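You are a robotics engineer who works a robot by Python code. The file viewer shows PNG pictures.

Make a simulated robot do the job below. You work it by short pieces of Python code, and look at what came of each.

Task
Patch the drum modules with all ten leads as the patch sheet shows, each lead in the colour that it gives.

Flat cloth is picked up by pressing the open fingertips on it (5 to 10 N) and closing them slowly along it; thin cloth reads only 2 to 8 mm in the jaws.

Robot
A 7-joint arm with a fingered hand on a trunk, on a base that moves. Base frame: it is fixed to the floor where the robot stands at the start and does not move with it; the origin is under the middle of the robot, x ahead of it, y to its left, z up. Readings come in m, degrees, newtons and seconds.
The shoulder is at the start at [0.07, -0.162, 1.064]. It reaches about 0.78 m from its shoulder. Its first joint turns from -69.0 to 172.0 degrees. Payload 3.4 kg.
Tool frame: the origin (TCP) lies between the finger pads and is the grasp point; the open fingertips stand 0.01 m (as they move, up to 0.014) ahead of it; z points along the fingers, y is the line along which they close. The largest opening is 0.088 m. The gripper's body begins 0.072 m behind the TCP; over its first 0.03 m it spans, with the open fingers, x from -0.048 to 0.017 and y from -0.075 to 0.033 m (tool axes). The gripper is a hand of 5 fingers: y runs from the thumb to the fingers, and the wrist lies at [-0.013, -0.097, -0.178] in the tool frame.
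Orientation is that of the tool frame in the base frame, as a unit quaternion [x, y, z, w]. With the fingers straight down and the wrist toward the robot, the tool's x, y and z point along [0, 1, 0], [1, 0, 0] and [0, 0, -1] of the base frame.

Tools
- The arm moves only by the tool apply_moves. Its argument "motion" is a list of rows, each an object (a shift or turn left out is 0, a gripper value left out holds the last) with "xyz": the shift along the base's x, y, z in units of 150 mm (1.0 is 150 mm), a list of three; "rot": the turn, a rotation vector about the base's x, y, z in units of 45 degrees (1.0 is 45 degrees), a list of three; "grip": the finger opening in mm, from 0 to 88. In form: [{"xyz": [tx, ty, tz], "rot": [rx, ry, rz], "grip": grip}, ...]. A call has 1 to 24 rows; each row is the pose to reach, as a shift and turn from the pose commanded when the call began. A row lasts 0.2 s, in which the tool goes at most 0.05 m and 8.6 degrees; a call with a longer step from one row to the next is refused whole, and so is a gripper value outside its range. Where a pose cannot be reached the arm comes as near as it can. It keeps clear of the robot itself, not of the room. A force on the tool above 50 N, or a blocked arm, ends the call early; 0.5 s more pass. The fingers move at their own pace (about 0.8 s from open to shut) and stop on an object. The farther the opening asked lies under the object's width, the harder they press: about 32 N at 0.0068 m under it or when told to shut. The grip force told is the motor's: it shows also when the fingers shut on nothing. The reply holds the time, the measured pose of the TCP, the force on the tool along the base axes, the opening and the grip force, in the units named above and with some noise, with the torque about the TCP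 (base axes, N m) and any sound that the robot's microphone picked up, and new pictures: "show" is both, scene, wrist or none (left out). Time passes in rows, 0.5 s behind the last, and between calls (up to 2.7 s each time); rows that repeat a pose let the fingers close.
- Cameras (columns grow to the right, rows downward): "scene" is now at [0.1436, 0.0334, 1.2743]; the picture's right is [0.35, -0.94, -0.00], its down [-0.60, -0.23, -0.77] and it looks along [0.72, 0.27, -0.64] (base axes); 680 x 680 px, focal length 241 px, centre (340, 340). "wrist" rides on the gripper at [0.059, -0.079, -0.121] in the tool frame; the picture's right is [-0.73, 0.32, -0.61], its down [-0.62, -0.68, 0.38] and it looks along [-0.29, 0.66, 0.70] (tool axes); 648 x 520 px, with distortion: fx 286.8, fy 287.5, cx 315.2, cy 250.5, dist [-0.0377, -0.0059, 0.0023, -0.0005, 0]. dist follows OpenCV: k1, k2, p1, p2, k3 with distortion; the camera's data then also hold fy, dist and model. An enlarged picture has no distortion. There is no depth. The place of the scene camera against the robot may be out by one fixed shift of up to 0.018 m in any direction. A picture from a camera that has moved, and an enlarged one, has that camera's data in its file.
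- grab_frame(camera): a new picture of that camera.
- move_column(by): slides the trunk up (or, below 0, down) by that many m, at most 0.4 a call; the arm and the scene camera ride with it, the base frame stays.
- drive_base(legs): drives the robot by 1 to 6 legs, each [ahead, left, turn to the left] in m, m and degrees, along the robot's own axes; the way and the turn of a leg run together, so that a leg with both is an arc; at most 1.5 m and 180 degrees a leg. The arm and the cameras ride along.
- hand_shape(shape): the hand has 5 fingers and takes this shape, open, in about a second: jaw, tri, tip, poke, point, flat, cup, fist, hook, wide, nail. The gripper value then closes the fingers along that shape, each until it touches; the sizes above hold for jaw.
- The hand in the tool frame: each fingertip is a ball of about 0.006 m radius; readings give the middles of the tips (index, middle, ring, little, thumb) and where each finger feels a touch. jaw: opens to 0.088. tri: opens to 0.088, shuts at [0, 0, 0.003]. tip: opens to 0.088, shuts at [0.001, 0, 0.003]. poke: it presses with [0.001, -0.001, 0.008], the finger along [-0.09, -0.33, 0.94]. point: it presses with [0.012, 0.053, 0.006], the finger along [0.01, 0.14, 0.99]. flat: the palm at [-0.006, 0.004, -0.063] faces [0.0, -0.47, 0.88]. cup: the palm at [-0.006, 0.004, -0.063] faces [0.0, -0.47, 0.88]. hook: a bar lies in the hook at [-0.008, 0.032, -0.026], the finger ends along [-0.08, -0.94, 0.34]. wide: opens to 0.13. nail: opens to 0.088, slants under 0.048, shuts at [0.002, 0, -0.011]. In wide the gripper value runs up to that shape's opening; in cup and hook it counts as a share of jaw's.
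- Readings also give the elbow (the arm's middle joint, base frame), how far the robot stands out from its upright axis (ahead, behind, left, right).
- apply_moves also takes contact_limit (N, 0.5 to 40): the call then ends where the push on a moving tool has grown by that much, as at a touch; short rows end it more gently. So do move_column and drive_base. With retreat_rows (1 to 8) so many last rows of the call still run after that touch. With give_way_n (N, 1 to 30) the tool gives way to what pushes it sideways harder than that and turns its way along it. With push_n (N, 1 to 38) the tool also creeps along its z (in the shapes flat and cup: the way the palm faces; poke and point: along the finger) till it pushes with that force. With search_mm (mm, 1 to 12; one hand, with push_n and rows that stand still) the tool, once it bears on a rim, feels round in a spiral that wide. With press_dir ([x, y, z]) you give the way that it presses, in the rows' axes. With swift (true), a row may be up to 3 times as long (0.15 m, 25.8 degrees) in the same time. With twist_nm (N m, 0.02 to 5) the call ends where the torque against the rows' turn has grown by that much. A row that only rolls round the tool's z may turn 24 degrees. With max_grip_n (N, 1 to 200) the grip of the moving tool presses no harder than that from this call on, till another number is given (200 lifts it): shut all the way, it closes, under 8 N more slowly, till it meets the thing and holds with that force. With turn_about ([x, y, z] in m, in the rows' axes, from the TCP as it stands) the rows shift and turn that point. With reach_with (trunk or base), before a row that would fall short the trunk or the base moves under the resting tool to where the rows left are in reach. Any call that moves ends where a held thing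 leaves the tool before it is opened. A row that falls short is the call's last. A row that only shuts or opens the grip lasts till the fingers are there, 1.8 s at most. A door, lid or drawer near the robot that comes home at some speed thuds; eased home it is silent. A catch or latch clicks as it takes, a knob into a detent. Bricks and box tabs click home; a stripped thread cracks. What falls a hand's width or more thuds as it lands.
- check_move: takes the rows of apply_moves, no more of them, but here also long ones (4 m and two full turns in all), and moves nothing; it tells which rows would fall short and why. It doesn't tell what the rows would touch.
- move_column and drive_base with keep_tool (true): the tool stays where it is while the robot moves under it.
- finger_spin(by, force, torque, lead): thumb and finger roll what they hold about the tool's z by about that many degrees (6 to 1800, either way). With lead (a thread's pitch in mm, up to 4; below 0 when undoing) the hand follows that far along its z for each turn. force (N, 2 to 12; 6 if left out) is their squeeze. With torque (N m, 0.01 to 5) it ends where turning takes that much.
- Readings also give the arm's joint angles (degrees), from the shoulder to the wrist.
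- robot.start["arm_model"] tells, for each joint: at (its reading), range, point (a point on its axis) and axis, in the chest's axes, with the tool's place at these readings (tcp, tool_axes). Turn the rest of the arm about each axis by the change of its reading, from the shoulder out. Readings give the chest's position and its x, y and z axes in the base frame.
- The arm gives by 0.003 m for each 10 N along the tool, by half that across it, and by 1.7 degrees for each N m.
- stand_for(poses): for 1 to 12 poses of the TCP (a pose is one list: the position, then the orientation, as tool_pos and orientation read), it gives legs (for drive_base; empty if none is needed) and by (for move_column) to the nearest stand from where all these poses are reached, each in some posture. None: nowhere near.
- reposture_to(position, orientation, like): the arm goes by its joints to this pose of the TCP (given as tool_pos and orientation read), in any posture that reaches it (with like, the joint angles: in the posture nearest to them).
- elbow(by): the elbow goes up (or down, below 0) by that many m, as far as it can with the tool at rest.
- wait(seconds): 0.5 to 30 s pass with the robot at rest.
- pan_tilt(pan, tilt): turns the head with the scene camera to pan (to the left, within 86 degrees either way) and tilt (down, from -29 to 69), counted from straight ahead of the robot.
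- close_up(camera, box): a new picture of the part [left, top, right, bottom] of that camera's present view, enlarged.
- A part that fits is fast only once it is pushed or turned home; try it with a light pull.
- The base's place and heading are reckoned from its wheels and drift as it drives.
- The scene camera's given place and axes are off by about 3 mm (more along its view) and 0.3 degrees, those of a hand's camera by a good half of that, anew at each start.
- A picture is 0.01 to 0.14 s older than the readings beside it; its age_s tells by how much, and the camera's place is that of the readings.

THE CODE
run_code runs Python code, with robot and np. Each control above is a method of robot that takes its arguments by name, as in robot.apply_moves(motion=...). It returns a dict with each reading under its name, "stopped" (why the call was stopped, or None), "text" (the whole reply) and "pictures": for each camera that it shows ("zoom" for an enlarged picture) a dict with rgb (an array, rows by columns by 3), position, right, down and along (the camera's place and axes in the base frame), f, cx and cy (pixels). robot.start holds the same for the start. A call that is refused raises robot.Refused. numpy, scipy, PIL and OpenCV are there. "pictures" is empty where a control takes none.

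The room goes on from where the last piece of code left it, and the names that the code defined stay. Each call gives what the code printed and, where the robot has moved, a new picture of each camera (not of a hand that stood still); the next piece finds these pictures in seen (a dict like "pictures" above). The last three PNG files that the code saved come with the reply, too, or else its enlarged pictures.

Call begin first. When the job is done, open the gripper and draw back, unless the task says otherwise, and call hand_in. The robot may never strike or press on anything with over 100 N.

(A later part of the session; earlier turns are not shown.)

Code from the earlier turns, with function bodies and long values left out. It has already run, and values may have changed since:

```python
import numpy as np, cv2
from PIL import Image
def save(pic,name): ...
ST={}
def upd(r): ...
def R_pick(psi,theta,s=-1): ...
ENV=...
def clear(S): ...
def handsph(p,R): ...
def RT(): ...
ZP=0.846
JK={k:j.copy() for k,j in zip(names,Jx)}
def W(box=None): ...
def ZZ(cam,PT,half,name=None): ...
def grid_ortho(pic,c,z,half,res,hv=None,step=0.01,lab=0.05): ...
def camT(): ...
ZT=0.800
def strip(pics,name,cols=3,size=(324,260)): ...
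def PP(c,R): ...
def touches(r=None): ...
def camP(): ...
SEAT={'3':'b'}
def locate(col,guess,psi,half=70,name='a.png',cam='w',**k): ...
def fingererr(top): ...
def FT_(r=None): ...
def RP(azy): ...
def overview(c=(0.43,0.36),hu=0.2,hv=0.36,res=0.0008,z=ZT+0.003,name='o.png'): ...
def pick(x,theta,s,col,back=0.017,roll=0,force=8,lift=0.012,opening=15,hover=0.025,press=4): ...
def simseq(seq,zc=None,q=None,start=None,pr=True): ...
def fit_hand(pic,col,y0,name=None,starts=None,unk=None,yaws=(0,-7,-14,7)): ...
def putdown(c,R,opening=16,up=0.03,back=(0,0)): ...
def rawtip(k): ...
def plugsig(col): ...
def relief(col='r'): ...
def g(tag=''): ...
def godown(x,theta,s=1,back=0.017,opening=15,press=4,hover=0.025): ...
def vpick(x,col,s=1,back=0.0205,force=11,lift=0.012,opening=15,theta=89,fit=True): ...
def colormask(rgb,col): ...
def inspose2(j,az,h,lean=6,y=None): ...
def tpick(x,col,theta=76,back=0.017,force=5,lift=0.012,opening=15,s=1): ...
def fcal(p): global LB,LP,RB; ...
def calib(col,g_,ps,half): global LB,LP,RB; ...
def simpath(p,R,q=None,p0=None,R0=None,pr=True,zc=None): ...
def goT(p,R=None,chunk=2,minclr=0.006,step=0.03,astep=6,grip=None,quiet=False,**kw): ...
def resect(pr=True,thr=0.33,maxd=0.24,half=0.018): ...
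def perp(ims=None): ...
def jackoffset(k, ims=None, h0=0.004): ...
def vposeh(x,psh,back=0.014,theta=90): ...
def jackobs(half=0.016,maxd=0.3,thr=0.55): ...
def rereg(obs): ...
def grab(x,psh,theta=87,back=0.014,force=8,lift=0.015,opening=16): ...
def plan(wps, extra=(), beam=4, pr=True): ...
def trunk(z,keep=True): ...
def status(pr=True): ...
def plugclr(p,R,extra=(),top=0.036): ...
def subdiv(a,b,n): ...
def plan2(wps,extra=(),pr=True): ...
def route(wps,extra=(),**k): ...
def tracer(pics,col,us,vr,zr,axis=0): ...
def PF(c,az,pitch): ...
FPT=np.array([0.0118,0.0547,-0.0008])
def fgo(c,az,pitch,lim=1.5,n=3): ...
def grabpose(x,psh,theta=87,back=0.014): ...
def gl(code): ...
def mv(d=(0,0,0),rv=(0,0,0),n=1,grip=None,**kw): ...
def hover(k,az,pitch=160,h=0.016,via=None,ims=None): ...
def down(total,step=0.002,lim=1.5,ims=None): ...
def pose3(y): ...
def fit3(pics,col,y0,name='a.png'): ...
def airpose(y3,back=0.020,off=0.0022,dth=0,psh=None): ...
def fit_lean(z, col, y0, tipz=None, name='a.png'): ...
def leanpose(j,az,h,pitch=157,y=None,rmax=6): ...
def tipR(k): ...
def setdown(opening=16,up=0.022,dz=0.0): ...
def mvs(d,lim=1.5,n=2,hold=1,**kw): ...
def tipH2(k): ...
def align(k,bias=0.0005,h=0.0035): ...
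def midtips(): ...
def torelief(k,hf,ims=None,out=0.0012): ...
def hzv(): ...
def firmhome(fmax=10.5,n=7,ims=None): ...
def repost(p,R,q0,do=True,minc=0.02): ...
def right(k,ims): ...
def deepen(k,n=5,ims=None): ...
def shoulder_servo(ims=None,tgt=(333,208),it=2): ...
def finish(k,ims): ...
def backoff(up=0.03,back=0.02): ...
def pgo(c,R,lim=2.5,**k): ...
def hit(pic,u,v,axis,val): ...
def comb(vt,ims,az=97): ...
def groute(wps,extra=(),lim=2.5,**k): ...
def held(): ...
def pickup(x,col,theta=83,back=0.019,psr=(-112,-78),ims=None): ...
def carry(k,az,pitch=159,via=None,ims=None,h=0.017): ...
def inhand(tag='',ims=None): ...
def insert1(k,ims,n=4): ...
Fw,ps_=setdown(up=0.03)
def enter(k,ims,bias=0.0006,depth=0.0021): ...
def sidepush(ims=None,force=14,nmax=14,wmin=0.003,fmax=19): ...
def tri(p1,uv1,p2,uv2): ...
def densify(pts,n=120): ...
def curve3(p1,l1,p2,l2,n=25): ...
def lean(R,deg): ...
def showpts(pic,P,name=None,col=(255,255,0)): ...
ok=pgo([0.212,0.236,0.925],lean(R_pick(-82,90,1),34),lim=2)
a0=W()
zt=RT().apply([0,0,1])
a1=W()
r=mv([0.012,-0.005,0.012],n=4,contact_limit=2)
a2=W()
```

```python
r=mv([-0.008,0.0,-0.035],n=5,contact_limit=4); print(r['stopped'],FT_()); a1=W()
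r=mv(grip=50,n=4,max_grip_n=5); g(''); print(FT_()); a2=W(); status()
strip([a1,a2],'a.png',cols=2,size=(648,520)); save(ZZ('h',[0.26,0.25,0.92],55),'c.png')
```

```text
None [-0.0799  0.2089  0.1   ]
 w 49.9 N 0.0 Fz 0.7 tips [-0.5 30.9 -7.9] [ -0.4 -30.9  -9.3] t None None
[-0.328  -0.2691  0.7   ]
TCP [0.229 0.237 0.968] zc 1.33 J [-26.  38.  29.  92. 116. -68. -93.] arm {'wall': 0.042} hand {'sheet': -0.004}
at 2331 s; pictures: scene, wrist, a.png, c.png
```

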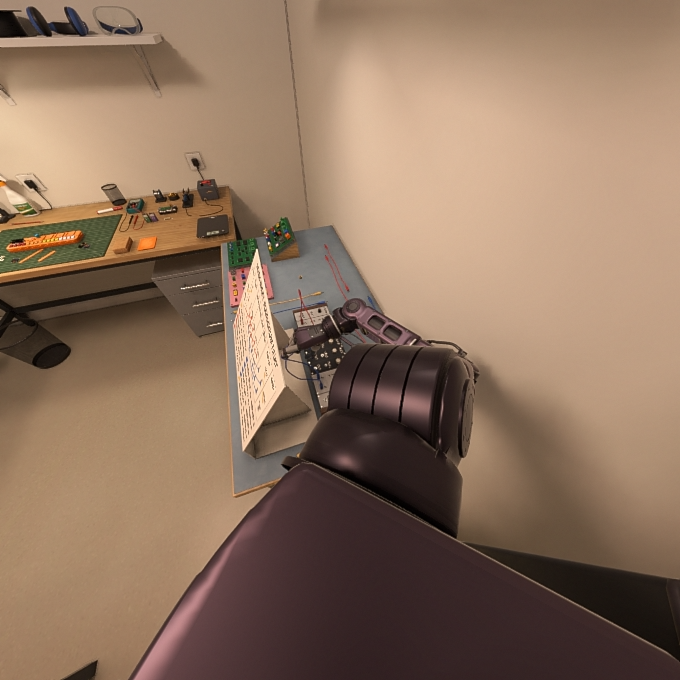

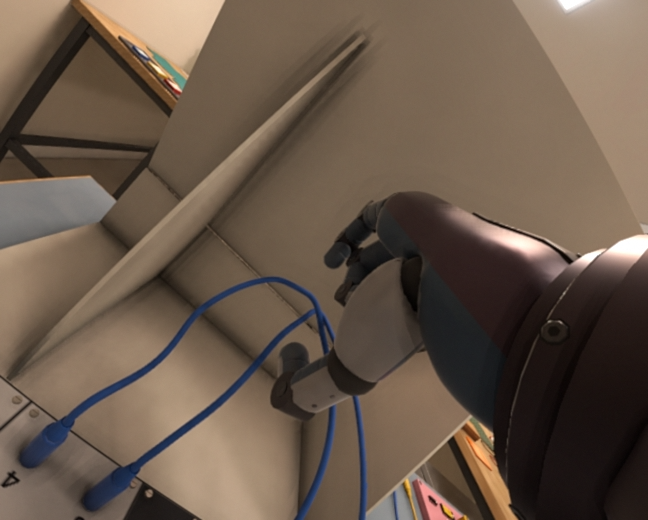

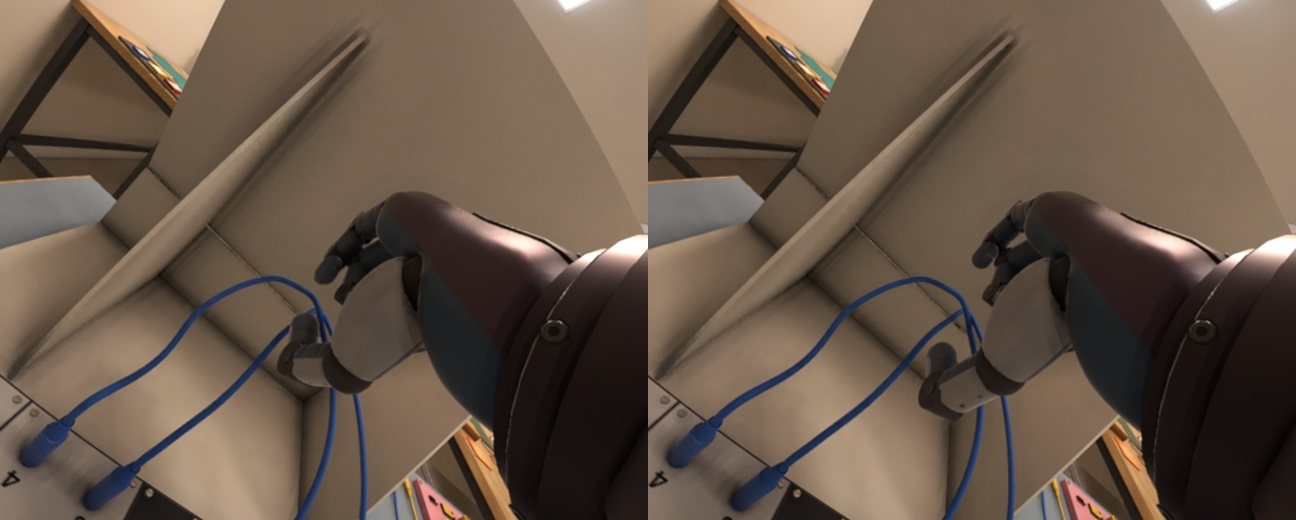

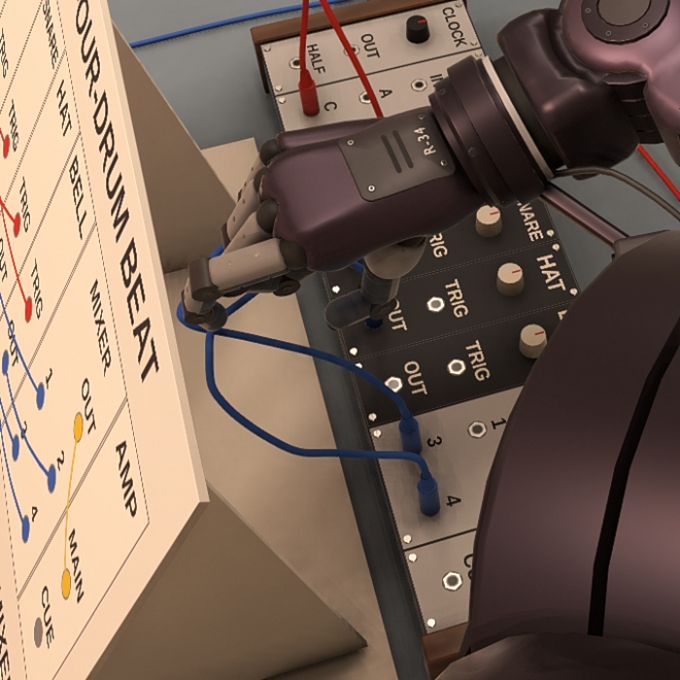

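```python
ENV['sheet']=([0.05,0.07,0.8],[0.165,0.5,1.15])
route([PP([0.27,0.23,0.995],lean(R_pick(-110,90,1),22))]); ENV['sheet']=([0.05,0.07,0.8],[0.212,0.5,1.15]); mv(grip=16,max_grip_n=5)
route([PP([0.36,0.23,0.96],R_pick(-95,125,1)),PP([0.37,0.22,0.90],R_pick(-70,150,1))])
a=W(); save(a,'a.png'); save(ZZ('h',[0.28,0.28,0.88],55),'c.png')
def flushview(keys,half=16,name='b.png',cols=4):
    out=[]
    for k in keys:
        z=ZZ('w',[*JK[k],ZP+0.004],half); im=z['rgb'].copy(); cv2.putText(im,k,(10,50),0,1.6,(255,255,0),3); out.append(im)
    strip(out,name,cols=cols)
flushview(['4','3','HO','SO','KT','C'],cols=3)
```

```text
plan2 [('z', 1.43), '.'] margin 0.065 t 0.9
TCP [0.266 0.231 0.986] zc 1.43 J [-19.  15.  45.  92.  81. -73. -72.] arm {} hand {}
plan2 [('z', 1.29), '.', '.'] margin 0.055 t 2.6
TCP [0.364 0.229 0.896] zc 1.29 J [ -32.    6.   60.  102.   95.  -70. -153.] arm {} hand {}
at 2357 s; pictures: scene, wrist, a.png, c.png, b.png
```

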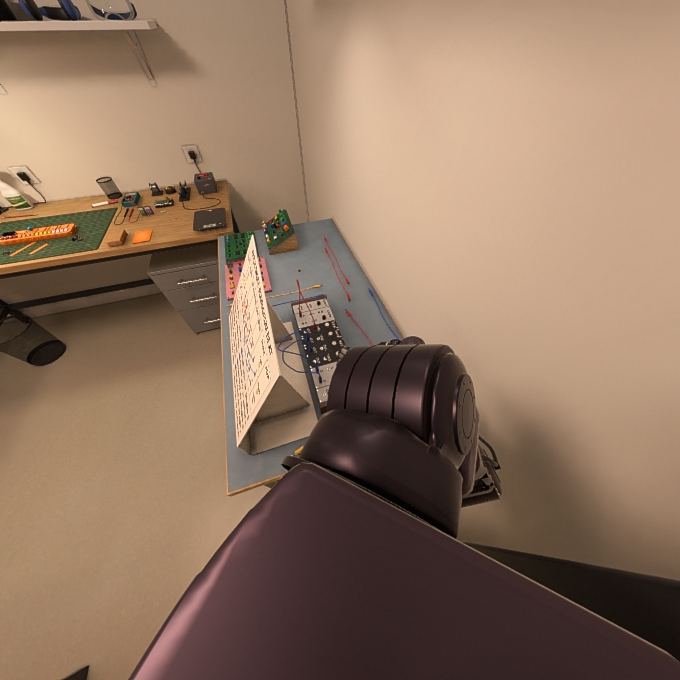

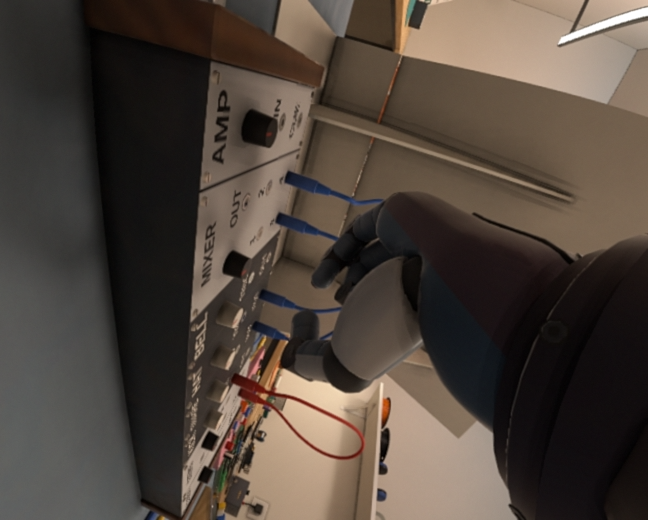

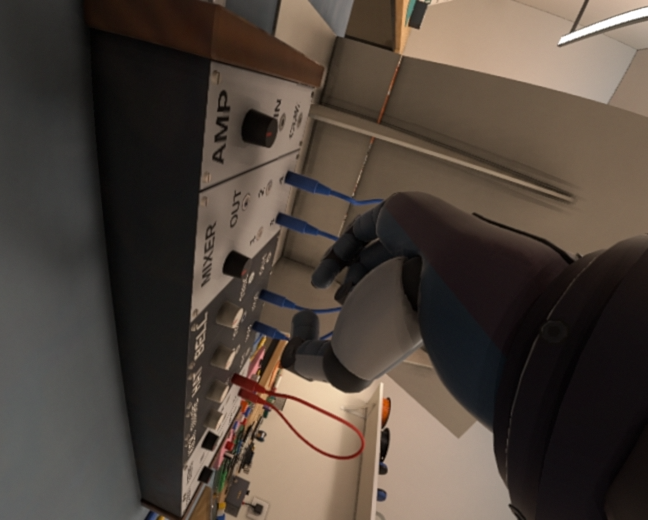

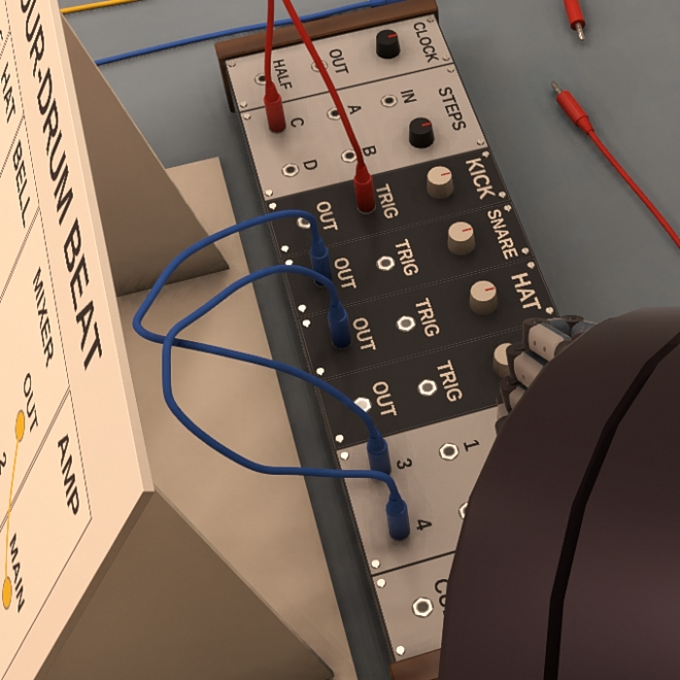

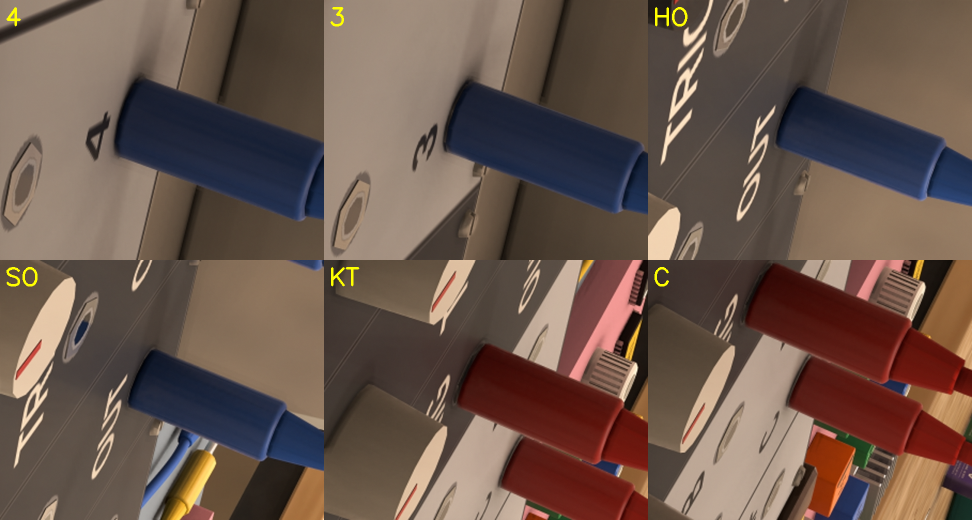

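```python
S0=dict(SEAT); y_=np.array([-83,-3.5,0.019,-0.0026,-0.0016])
def clrs(k,others,azs=range(110,146,5)):
    SEAT.clear(); SEAT.update(S0); SEAT.update({o:'x' for o in others}); out=[]
    for az in azs:
        a=plugclr(*leanpose(JK[k],az,-0.003,159,y=y_),top=0.05)
        p,R=leanpose(JK[k],az,-0.013,159,y=y_); b=plugclr(p-np.array([np.cos(np.radians(az)),np.sin(np.radians(az)),0])*0.008+[0,0,0.008],R,top=0.05)
        d={kk:min(a.get(kk,1),b.get(kk,1)) for kk in set(a)|set(b)}
        kk=min(d,key=d.get) if d else '-'; out.append(f"{az}:{kk}{d.get(kk,1)*1000:.0f}")
    SEAT.clear(); SEAT.update(S0); print(k,'with',others,' '.join(out))
clrs('BO',[]); clrs('2',['BO']); clrs('KO',['BO','2']); clrs('KO',['BO','2','D','HT']); clrs('1',['BO','2','KO']); clrs('1',['BO','KO']); clrs('2',['BO','KO','1'])
clrs('D',['KO','1','2','BO']); clrs('HT',['KO','1','2','BO']); clrs('ST',['KO','1','2','BO','HT']); clrs('HT',['KO','1','2','BO','ST']); clrs('BT',['KO','1','2','BO','HT','ST'])
clrs('A',['D','KO']); clrs('B',['D','KO','A','ST']); clrs('A',['D','KO','B']); clrs('COUT',['A','B','D']); clrs('IN',['A','B','D','COUT']); clrs('A',['COUT','IN','D']); clrs('MO',['1','2','BT']); clrs('MAIN',['MO','2'])
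```

```text
BO with [] 110:32 115:30 120:30 125:31 130:31 135:31 140:3-2 145:3-3
2 with ['BO'] 110:43 115:45 120:47 125:49 130:410 135:411 140:412 145:413
KO with ['BO', '2'] 110:KT-4 115:KT-6 120:KT-8 125:KT-9 130:KT-8 135:KT-8 140:KT-7 145:KT-7
KO with ['BO', '2', 'D', 'HT'] 110:KT-4 115:KT-6 120:KT-8 125:KT-9 130:KT-8 135:KT-8 140:KT-7 145:KT-7
1 with ['BO', '2', 'KO'] 110:4-7 115:4-7 120:4-4 125:4-1 130:42 135:24 140:22 145:20
1 with ['BO', 'KO'] 110:4-7 115:4-7 120:4-4 125:4-1 130:42 135:46 140:48 145:410
2 with ['BO', 'KO', '1'] 110:43 115:45 120:47 125:49 130:410 135:411 140:412 145:110
D with ['KO', '1', '2', 'BO'] 110:KT-10 115:KT-7 120:KT-2 125:KT-5 130:KT-7 135:KT-7 140:KT-5 145:KO-3
HT with ['KO', '1', '2', 'BO'] 110:BO-5 115:BO-4 120:BO-2 125:BO-0 130:BO2 135:BO5 140:BO9 145:BO12
ST with ['KO', '1', '2', 'BO', 'HT'] 110:HO-6 115:HO-4 120:HO-2 125:HT-2 130:HT-2 135:HT-1 140:HT-3 145:HT-6
HT with ['KO', '1', '2', 'BO', 'ST'] 110:BO-5 115:BO-4 120:BO-2 125:BO-0 130:BO2 135:BO5 140:BO9 145:BO12
BT with ['KO', '1', '2', 'BO', 'HT', 'ST'] 110:3-7 115:3-4 120:3-3 125:3-1 130:11 135:11 140:1-2 145:1-3
A with ['D', 'KO'] 110:D-7 115:D-7 120:D-4 125:D-1 130:D2 135:D6 140:D8 145:D10
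B with ['D', 'KO', 'A', 'ST'] 110:KO-7 115:KO-4 120:KO-3 125:KO-1 130:KT0 135:KT1 140:KT-2 145:KT-3
A with ['D', 'KO', 'B'] 110:D-7 115:D-7 120:D-4 125:D-1 130:D2 135:B4 140:B2 145:B0
COUT with ['A', 'B', 'D'] 110:C-6 115:C-4 120:C-2 125:A-1 130:A-1 135:A-0 140:A-3 145:A-5
IN with ['A', 'B', 'D', 'COUT'] 110:B-8 115:B-8 120:B-6 125:B-3 130:B1 135:B4 140:B7 145:B8
A with ['COUT', 'IN', 'D'] 110:D-7 115:D-7 120:IN-9 125:IN-11 130:IN-8 135:IN-7 140:IN-6 145:IN-5
MO with ['1', '2', 'BT'] 110:22 115:24 120:26 125:28 130:29 135:29 140:210 145:211
MAIN with ['MO', '2'] 110:-1000 115:MO20 120:MO18 125:MO16 130:MO15 135:MO14 140:MO14 145:MO14
at 2357 s; pictures: none, as the robot has not moved
```

```python
def PFR(c,R): return np.array(c)-R.apply(FPT),R
for ps in (95,110,125):
  for l in (-8,-15):
    R=lean(R_pick(ps,90,1),l); w=PFR([0.597,0.25,ZT+0.008],R); w2=PFR([0.53,0.25,ZT+0.008],R)
    s=plan2([PP([0.45,0.23,0.93],R_pick(-130,95,1)),PP([0.47,0.23,0.92],R_pick(160,90,1)),(w[0]+[0,0,0.05],R)],[w,w2],pr=False)
    print(ps,l,clear(handsph(*w)),s and [(a_[0],a_[1]) if isinstance(a_[0],str) else '.' for a_ in s])
```

```text
95 -8 {'wall': 0.029, 'table': 0.003, 'case': 0.059, 'sheet': 0.168, 'lamp': 0.682} ['.', '.', '.']
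95 -15 {'wall': 0.033, 'table': -0.005, 'case': 0.036, 'sheet': 0.15, 'lamp': 0.704} ['.', '.', '.']
110 -8 {'wall': 0.026, 'table': 0.004, 'case': 0.056, 'sheet': 0.183, 'lamp': 0.68} ['.', '.', '.']
110 -15 {'wall': 0.03, 'table': -0.004, 'case': 0.033, 'sheet': 0.165, 'lamp': 0.701} ['.', '.', '.']
125 -8 {'wall': 0.015, 'table': 0.005, 'case': 0.06, 'sheet': 0.206, 'lamp': 0.677} ['.', '.', '.']
125 -15 {'wall': 0.023, 'table': -0.001, 'case': 0.036, 'sheet': 0.188, 'lamp': 0.694} ['.', '.', '.']
at 2357 s; pictures: none, as the robot has not moved
```

```python
R=lean(R_pick(100,90,1),-8); w=PFR([0.597,0.25,ZT+0.008],R); w2=PFR([0.53,0.25,ZT+0.008],R)
route([PP([0.44,0.22,0.93],R_pick(-110,110,1)),PP([0.47,0.23,0.92],R_pick(160,90,1)),(w[0]+[-0.03,0,0.06],R)],[w,w2])
r=upd(robot.hand_shape(shape='point')); g('')
a=W(); save(a,'a.png'); Image.fromarray(grid_ortho(a,[0.54,0.27],ZT+0.003,0.09,0.0004,hv=0.14)).save('b.png')
```

```text
plan2 ['.', '.', '.'] margin 0.046 t 10.9
TCP [0.515 0.229 0.861] zc 1.29 J [  3.  -2.  69. 106. -42. -81.  55.] arm {} hand {}
 w 0.0 N 0.0 Fz 0.4 tips [12.4 54.7 -1.6] [ 15.8  27.9 -23.1] t None None
at 2382 s; pictures: scene, wrist, a.png, b.png
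```

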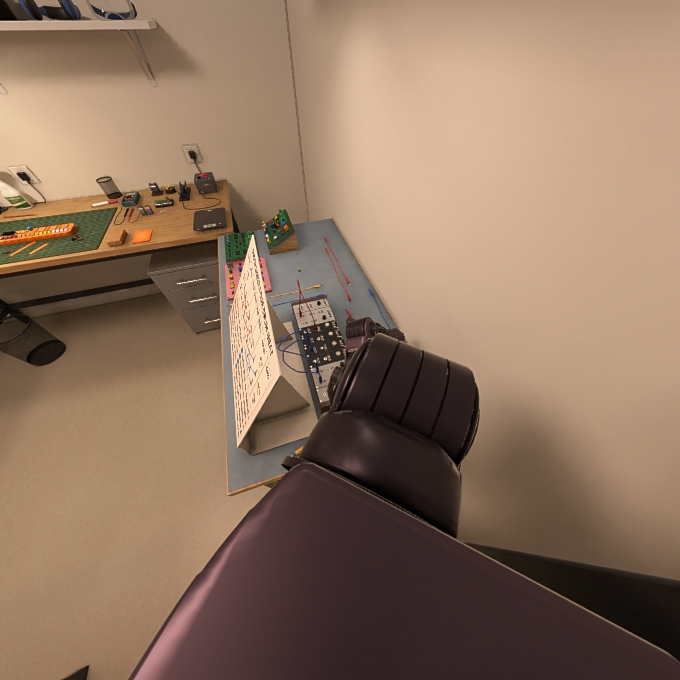

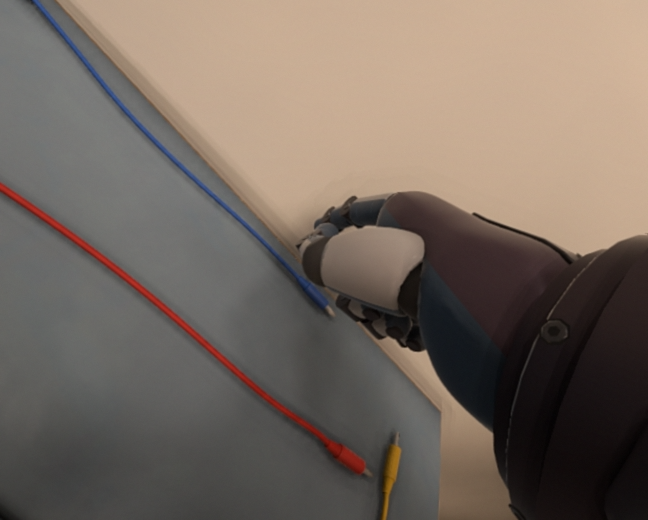

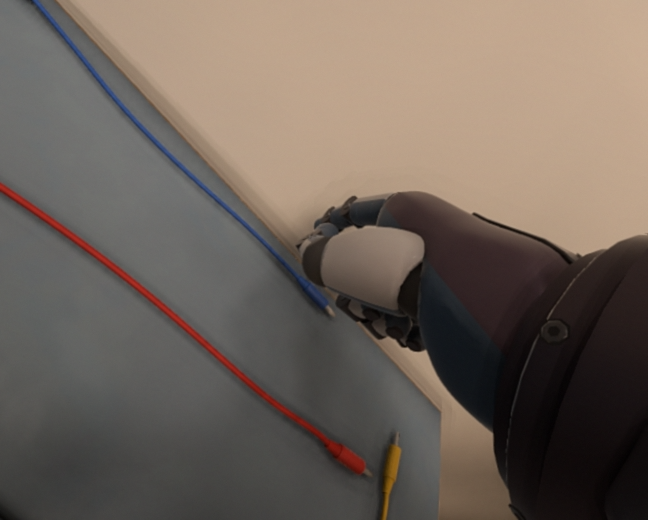

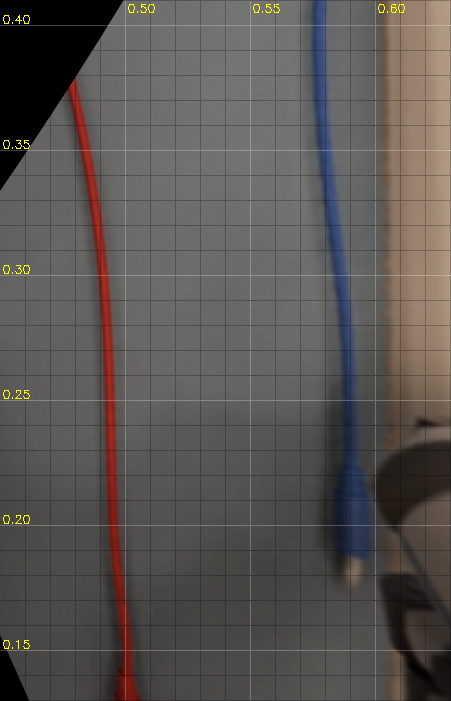

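```python
x,q=locate('b',(0.588,0.188),-90,half=40)
def tipT():
    pc,Rc=camT(); return pc+Rc.apply(FPT)
def tgo(c,lim=1.5,n=None):
    d=np.array(c)-tipT(); r=mv(d,n=n or max(3,int(np.linalg.norm(d)/0.008)),contact_limit=lim); print(tipT().round(4),FT_().round(1),r['stopped'] and 'STOP',touches()); return r
vv=x[1]+0.021
r=tgo([x[0]+0.008,vv,ZT+0.03]); r=tgo([x[0]+0.0115,vv,ZT+0.018]); save(W([200,170,380,314]),'b.png'); status()
```

```text
plug [  0.5888   0.1895 -88.5339] fit 0.94 163
[0.5962 0.21   0.8299] [-0.6 -0.5  0.4] None none
[0.6009 0.2101 0.8179] [0.3 0.4 0.5] None none
TCP [0.549 0.189 0.811] zc 1.29 J [-11.  -1.  64. 100. -32. -77.  68.] arm {} hand {'table': 0.014}
at 2386 s; pictures: scene, wrist, a.png, b.png
```

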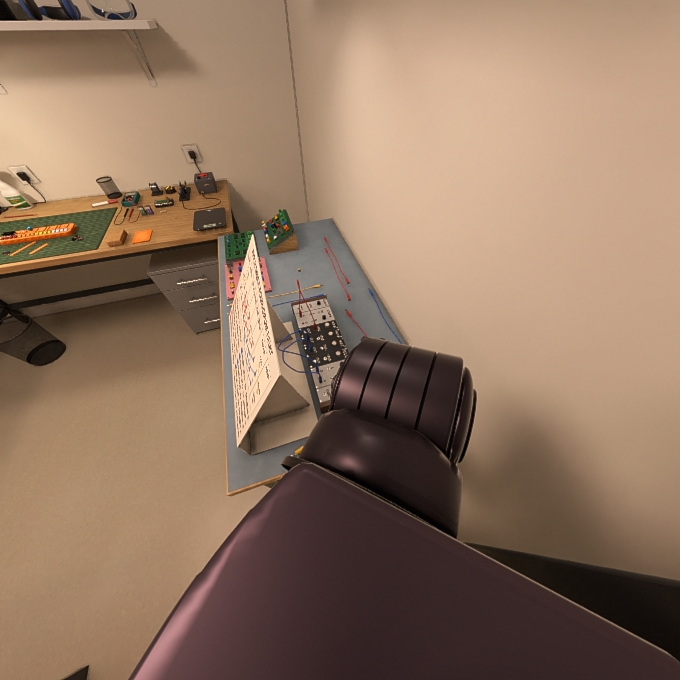

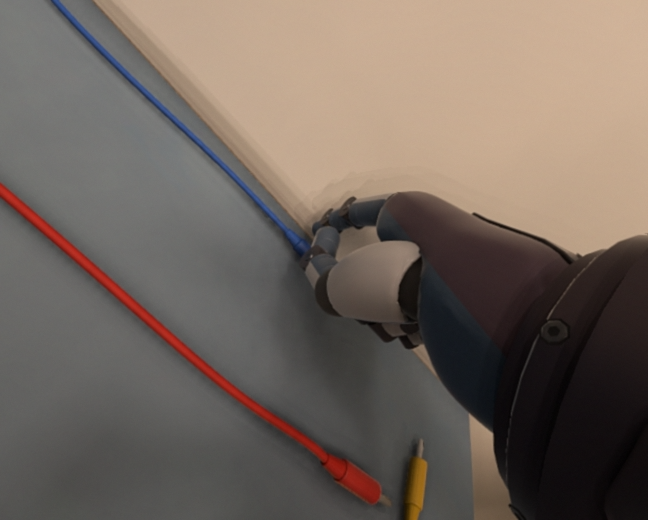

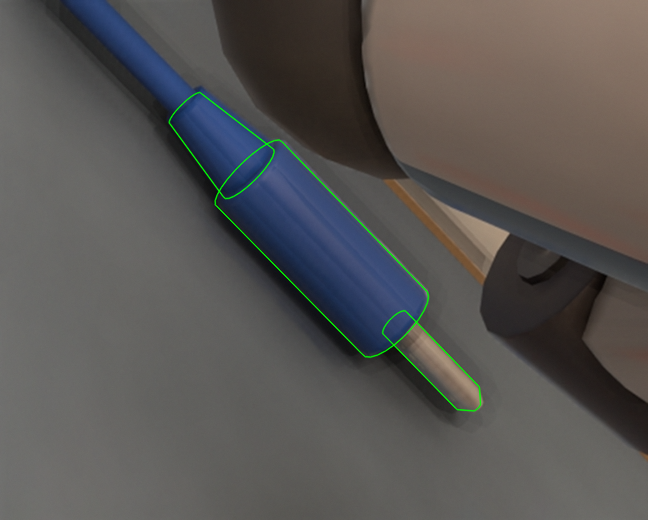

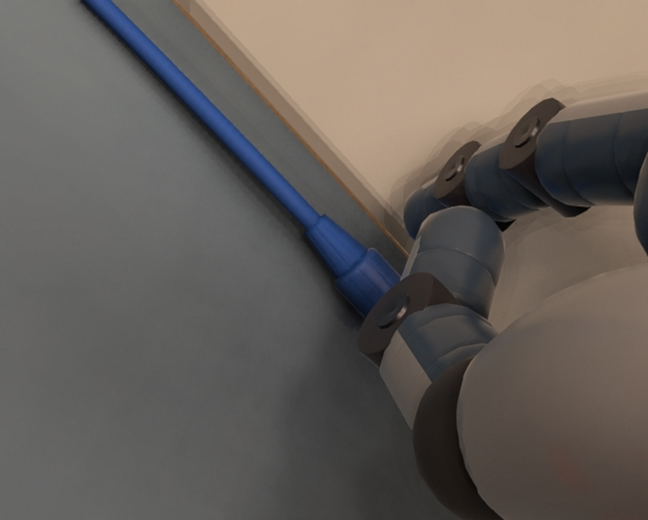

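```python
g(''); ims=[]
r=tgo([x[0]+0.0115,vv,ZT+0.0078]); ims.append(W([200,170,380,314]))
for u in (0.585,0.565,0.545):
    r=tgo([u,vv,ZT+0.0075]); ims.append(W([200,170,380,314]))
    if r['stopped']: break
strip(ims,'a.png',cols=4)
```

```text
w 0.0 N 0.0 Fz 0.5 tips [12.1 53.6  0.3] [ 15.   26.1 -22.9] t None None
[0.5998 0.2104 0.8087] [-0.1  0.6  0.4] None none
[0.5856 0.2111 0.8066] [ 0.4  1.1 -0.6] None none
[0.5633 0.209  0.8091] [ 0.5  0.2 -0.3] None none
[0.545  0.2117 0.8061] [-0.4 -0.7  1.3] None none
at 2391 s; pictures: scene, wrist, a.png
```

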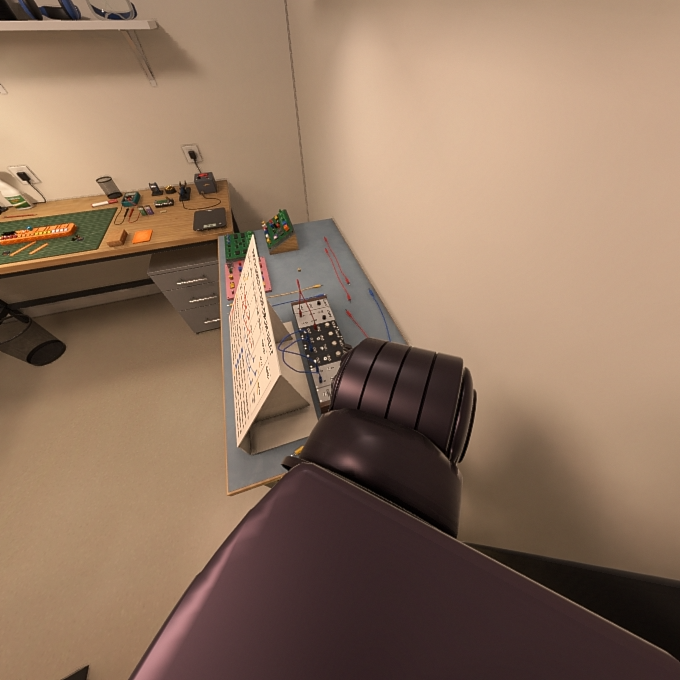

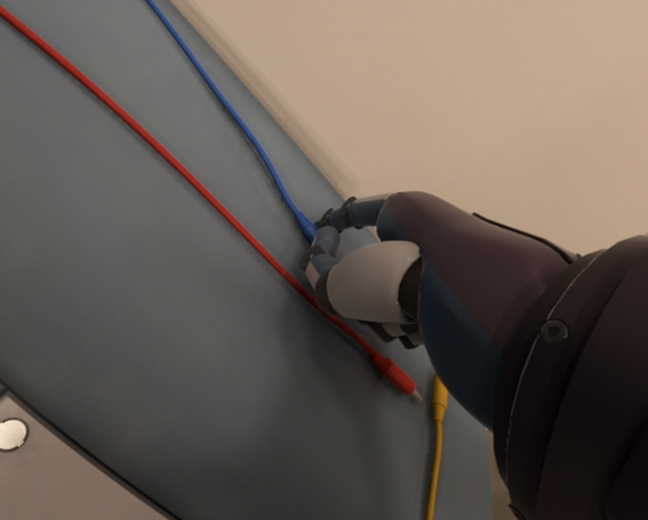

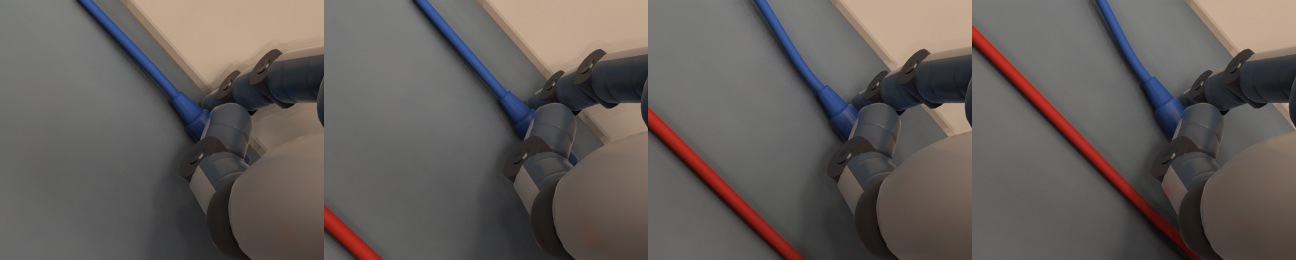

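```python
r=tgo([0.548,vv,ZT+0.02]); r=mv([-0.0,-0.0,0.05],n=4,contact_limit=3)
x,q=locate('b',(0.531,0.19),-97,half=40)
r=upd(robot.hand_shape(shape='nail')); mv(grip=16,n=2,max_grip_n=5); g(''); status(); save(W(),'b.png')
```

```text
[0.5493 0.2093 0.8199] [ 0.2  0.2 -0.2] None none
plug [   0.5307    0.1949 -104.4888] fit 0.95 171
 w 17.3 N 0.1 Fz -0.1 tips [  2.4  14.2 -11. ] [  1.9 -15.  -11.5] t None None
TCP [0.499 0.19  0.862] zc 1.29 J [  1.  -9.  69. 114. -42. -81.  55.] arm {} hand {}
at 2398 s; pictures: scene, wrist, a.png, b.png
```

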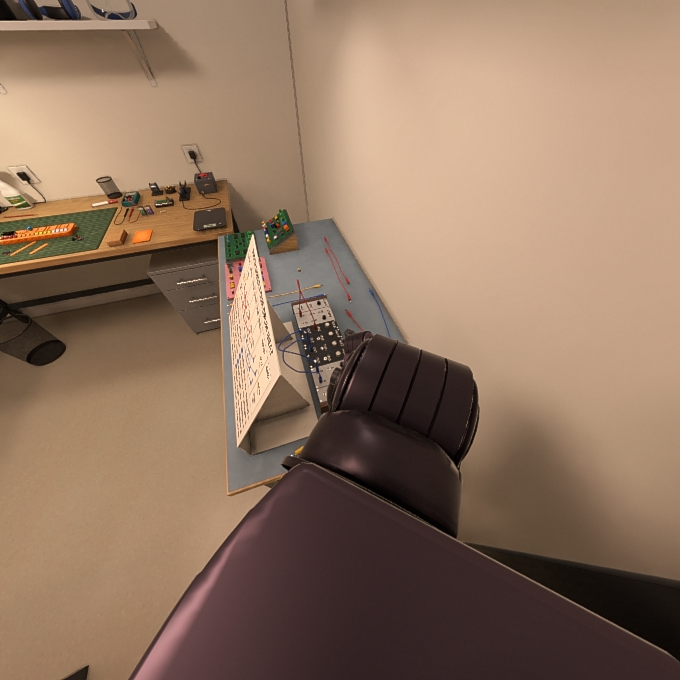

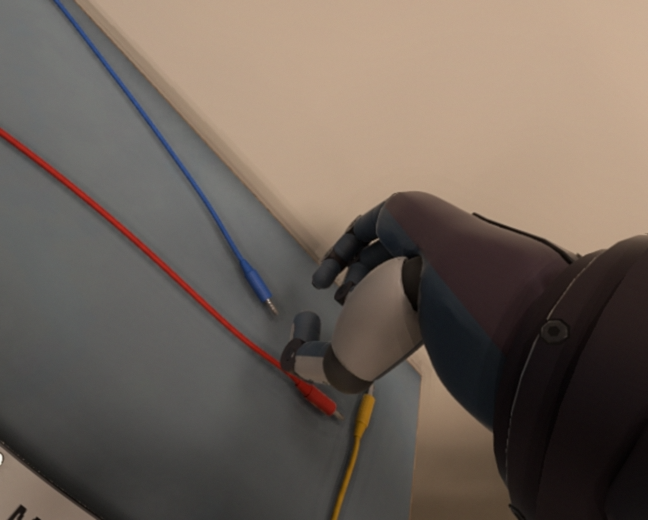

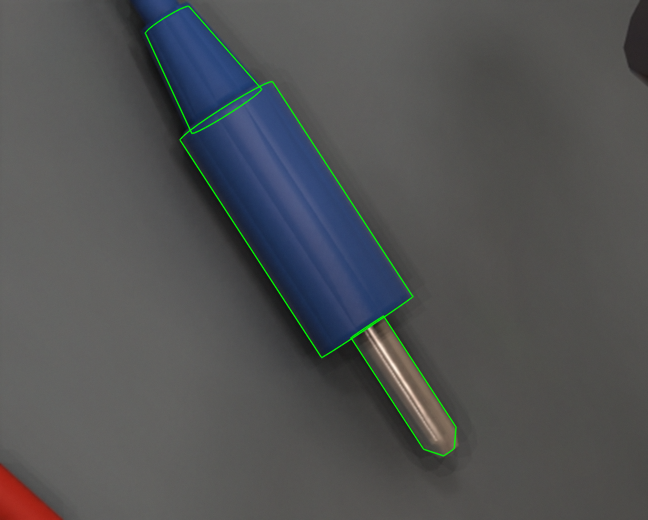

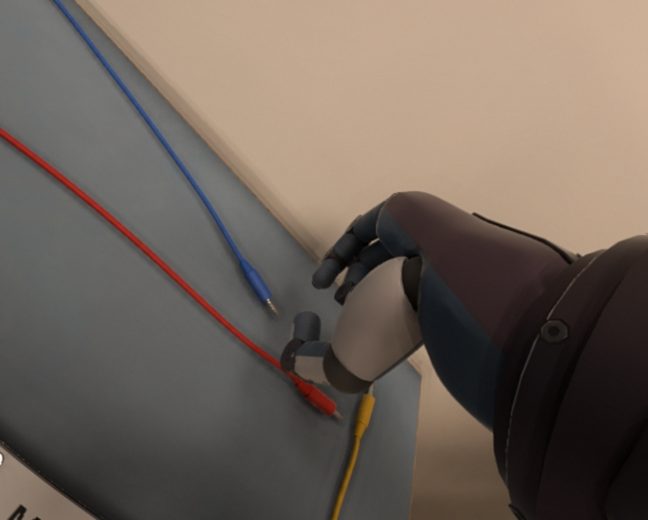

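```python
pp,Rp=grabpose(x,88,88); print(clear(handsph(pp,Rp)))
route([(pp+[0,0,0.028],Rp)],[(pp-[0,0,0.004],Rp)])
grab(x,88,88,force=7); ST['col']='b'
route([PP([0.50,0.17,0.835],R_pick(85,88,1)),PP([0.46,0.04,0.835],R_pick(85,88,1))],step=0.025); held()
save(W(),'b.png'); save(ZZ('h',[0.5,0.35,0.8],80),'c.png')
```

```text
{'wall': 0.033, 'table': -0.001, 'case': 0.072, 'sheet': 0.18, 'lamp': 0.673}
plan2 ['.'] margin 0.069 t 0.8
TCP [0.532 0.207 0.823] zc 1.29 J [  6.  -1.  79. 100. -37. -79.  60.] arm {} hand {}
TCP [0.535 0.206 0.82 ] zc 1.29 J [  7.  -1.  80.  99. -38. -78.  60.] arm {} hand {}
down: err mm [-0.6  0.4 -0.7] F [1.1, 0.2, 4.8]
lift w 5.0 N 7.1 Fz -0.7 tips [  4.3   6.3 -10. ] [  2.5  -9.  -11.7] t [  4.8   4.1 -10. ] [  2.   -5.8 -11.4]
plan2 [('z', 1.43), '.', '.'] margin 0.045 t 2.0
TCP [0.461 0.039 0.823] zc 1.43 J [-36.   4.  17.  90. -16. -79. 135.] arm {} hand {}
at 2426 s; pictures: scene, wrist, pick.png, b.png, c.png
```

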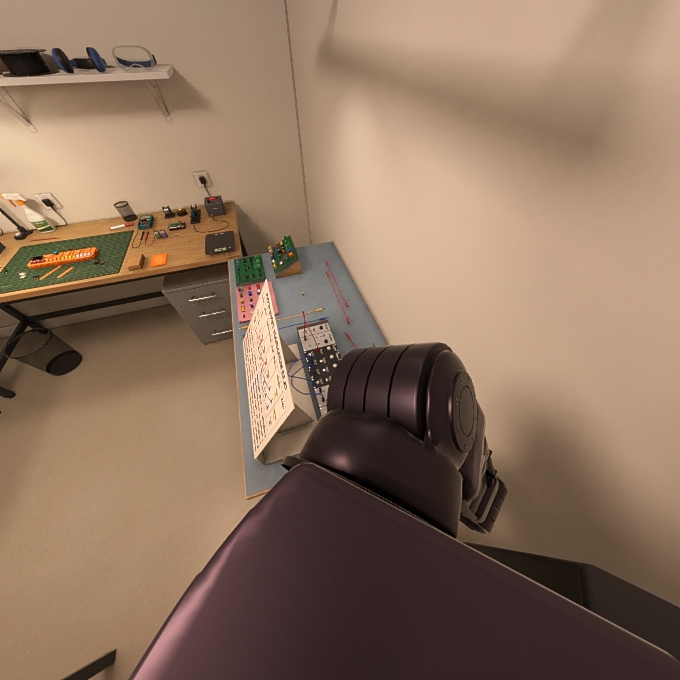

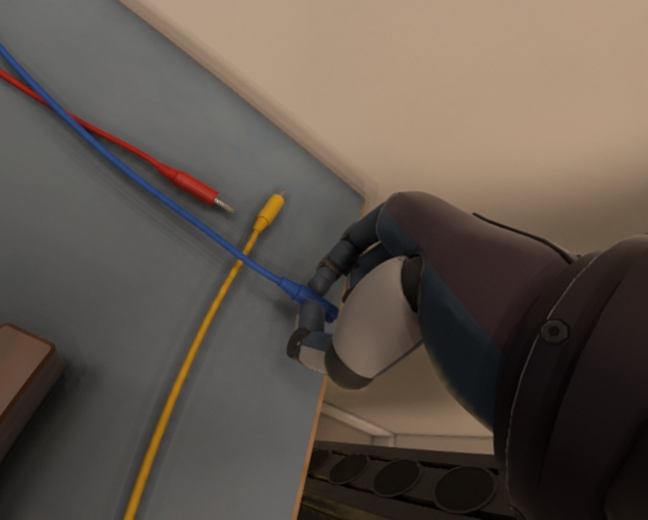

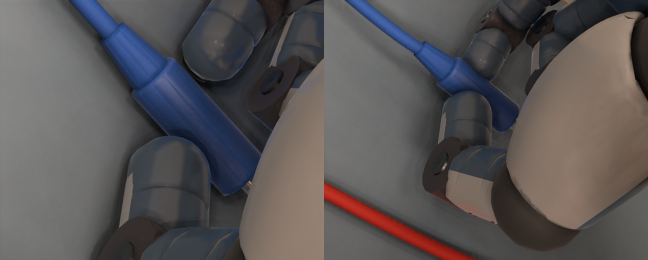

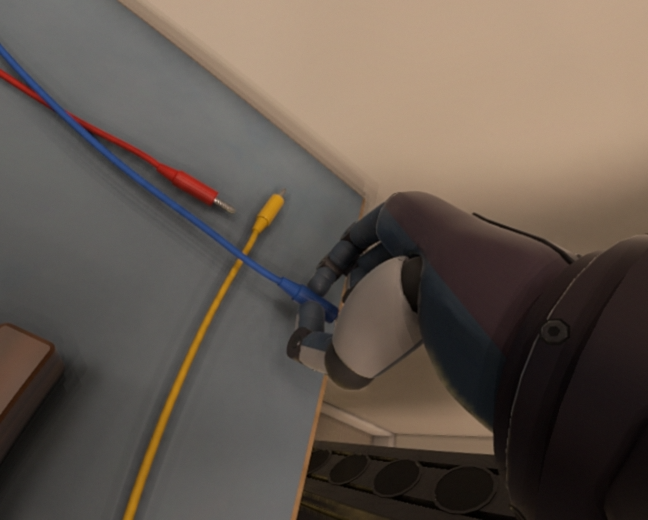

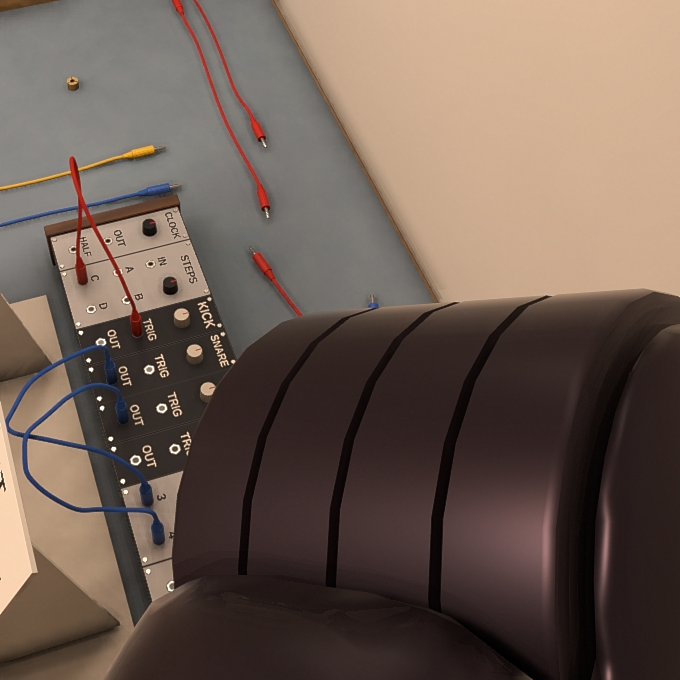

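```python
wl=PP([0.449,0.19,0.803],R_pick(90,88,1))
route([PP([0.452,0.11,0.87],R_pick(88,88,1)),PP([0.449,0.19,0.85],R_pick(90,88,1)),PP([0.449,0.19,0.822],R_pick(90,88,1))],[wl],step=0.025); held(); a=W()
Fw,ps_=setdown(up=0.03); print(Fw,ps_)
route([PP([0.455,0.19,0.90],R_pick(110,88,1)),PP([0.45,0.20,0.90],R_pick(180,88,1)),PP([0.44,0.205,0.89],R_pick(-95,86,1))])
x,q=locate('b',Fw,-90,half=50); save(a,'b.png')
```

```text
plan2 ['.', '.', '.'] margin 0.09 t 1.9
HALT
t 2427.9 pos [0.8316, -0.0061, 0.8377] q [0.695, 0.719, 0.011, -0.011] F [-0.1, 0.1, 0.1] T [0.04, 0.02, 0.01] grip 0.0054 7.0 stop None J [-32.3, 1.6, 24.4, 92.4, -19.2, -81.2, 125.5]
  EXTRA ['touch: [[0.0022, 0.0032, -0.0095], -, -, -, [0.0019, -0.0052, -0.0102]]', "out of reach, approached as far as the arm can: row 2 (row 2: the arm would meet the robot's body; short by 0.005 m and 0.0 degrees)", "joints allow a turn about the tool's z of: [0.0, -260.0]", 'stops so far: 1, the hardest at 54 N']
TCP [0.458 0.068 0.838] zc 1.43 J [-32.   2.  24.  92. -19. -81. 126.] arm {} hand {}
Traceback (most recent call last):
  File "code376", line 2, in <module>
    route([PP([0.452,0.11,0.87],R_pick(88,88,1)),PP([0.449,0.19,0.85],R_pick(90,88,1)),PP([0.449,0.19,0.822],R_pick(90,88,1))],[wl],step=0.025); held(); a=W()
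    ~~~~~^^^^^^^^^^^^^^^^^^^^^^^^^^^^^^^^^^^^^^^^^^^^^^^^^^^^^^^^^^^^^^^^^^^^^^^^^^^^^^^^^^^^^^^^^^^^^^^^^^^^^^^^^^^^^^^^^^^^^^^^^^^^^^^^^^^^^^
  File "code227", line 28, in route
    run(seq,**k)
    ~~~^^^^^^^^^
  File "code112", line 30, in run
    else: goT(p,R,**k)
          ~~~^^^^^^^^^
RuntimeError: halt
at 2428 s; pictures: scene, wrist
```

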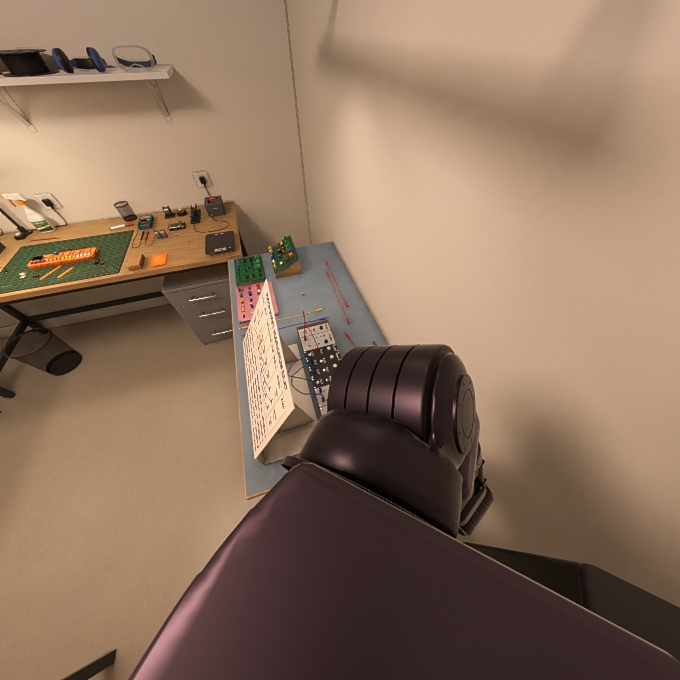

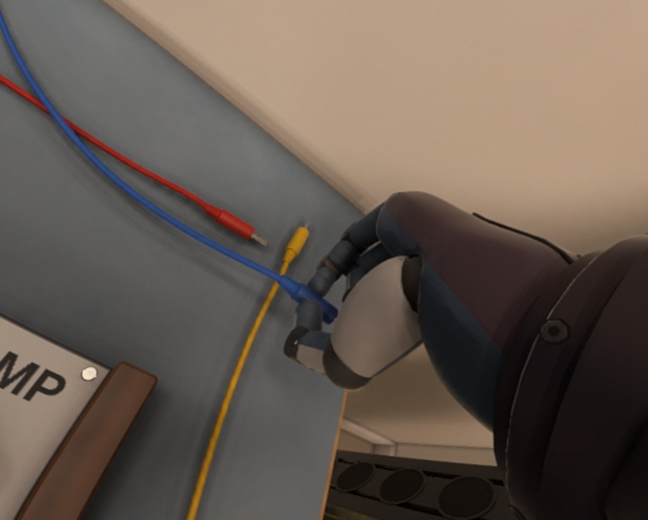

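```python
route([PP([0.475,0.12,0.85],R_pick(88,88,1)),PP([0.449,0.19,0.845],R_pick(90,88,1)),PP([0.449,0.19,0.822],R_pick(90,88,1))],[wl],step=0.025); held(); a=W()
Fw,ps_=setdown(up=0.03); print(Fw,ps_)
route([PP([0.455,0.19,0.90],R_pick(110,88,1)),PP([0.45,0.20,0.90],R_pick(180,88,1)),PP([0.44,0.205,0.89],R_pick(-95,86,1))])
x,q=locate('b',Fw,-90,half=50); save(a,'b.png')
```

```text
plan2 ['.', '.', '.'] margin 0.09 t 2.2
TCP [0.45  0.189 0.81 ] zc 1.43 J [-14.  13.  26.  68. -18. -75. 120.] arm {} hand {'table': 0.014, 'case': 0.017}
plan2 ['.'] margin 0.111 t 0.2
TCP [0.45  0.19  0.837] zc 1.43 J [-17.  12.  27.  77. -17. -81. 117.] arm {} hand {'case': 0.019}
[0.4501 0.1769] -90.23012933877992
plan2 ['.', '.', '.'] margin 0.042 t 7.9
TCP [0.44  0.207 0.88 ] zc 1.43 J [ -20.   27.   48.   57.   73.  -80. -107.] arm {'wall': 0.043} hand {}
plug [  0.4503   0.1776 -87.5251] fit 0.94 214
at 2466 s; pictures: scene, wrist, a.png, b.png
```

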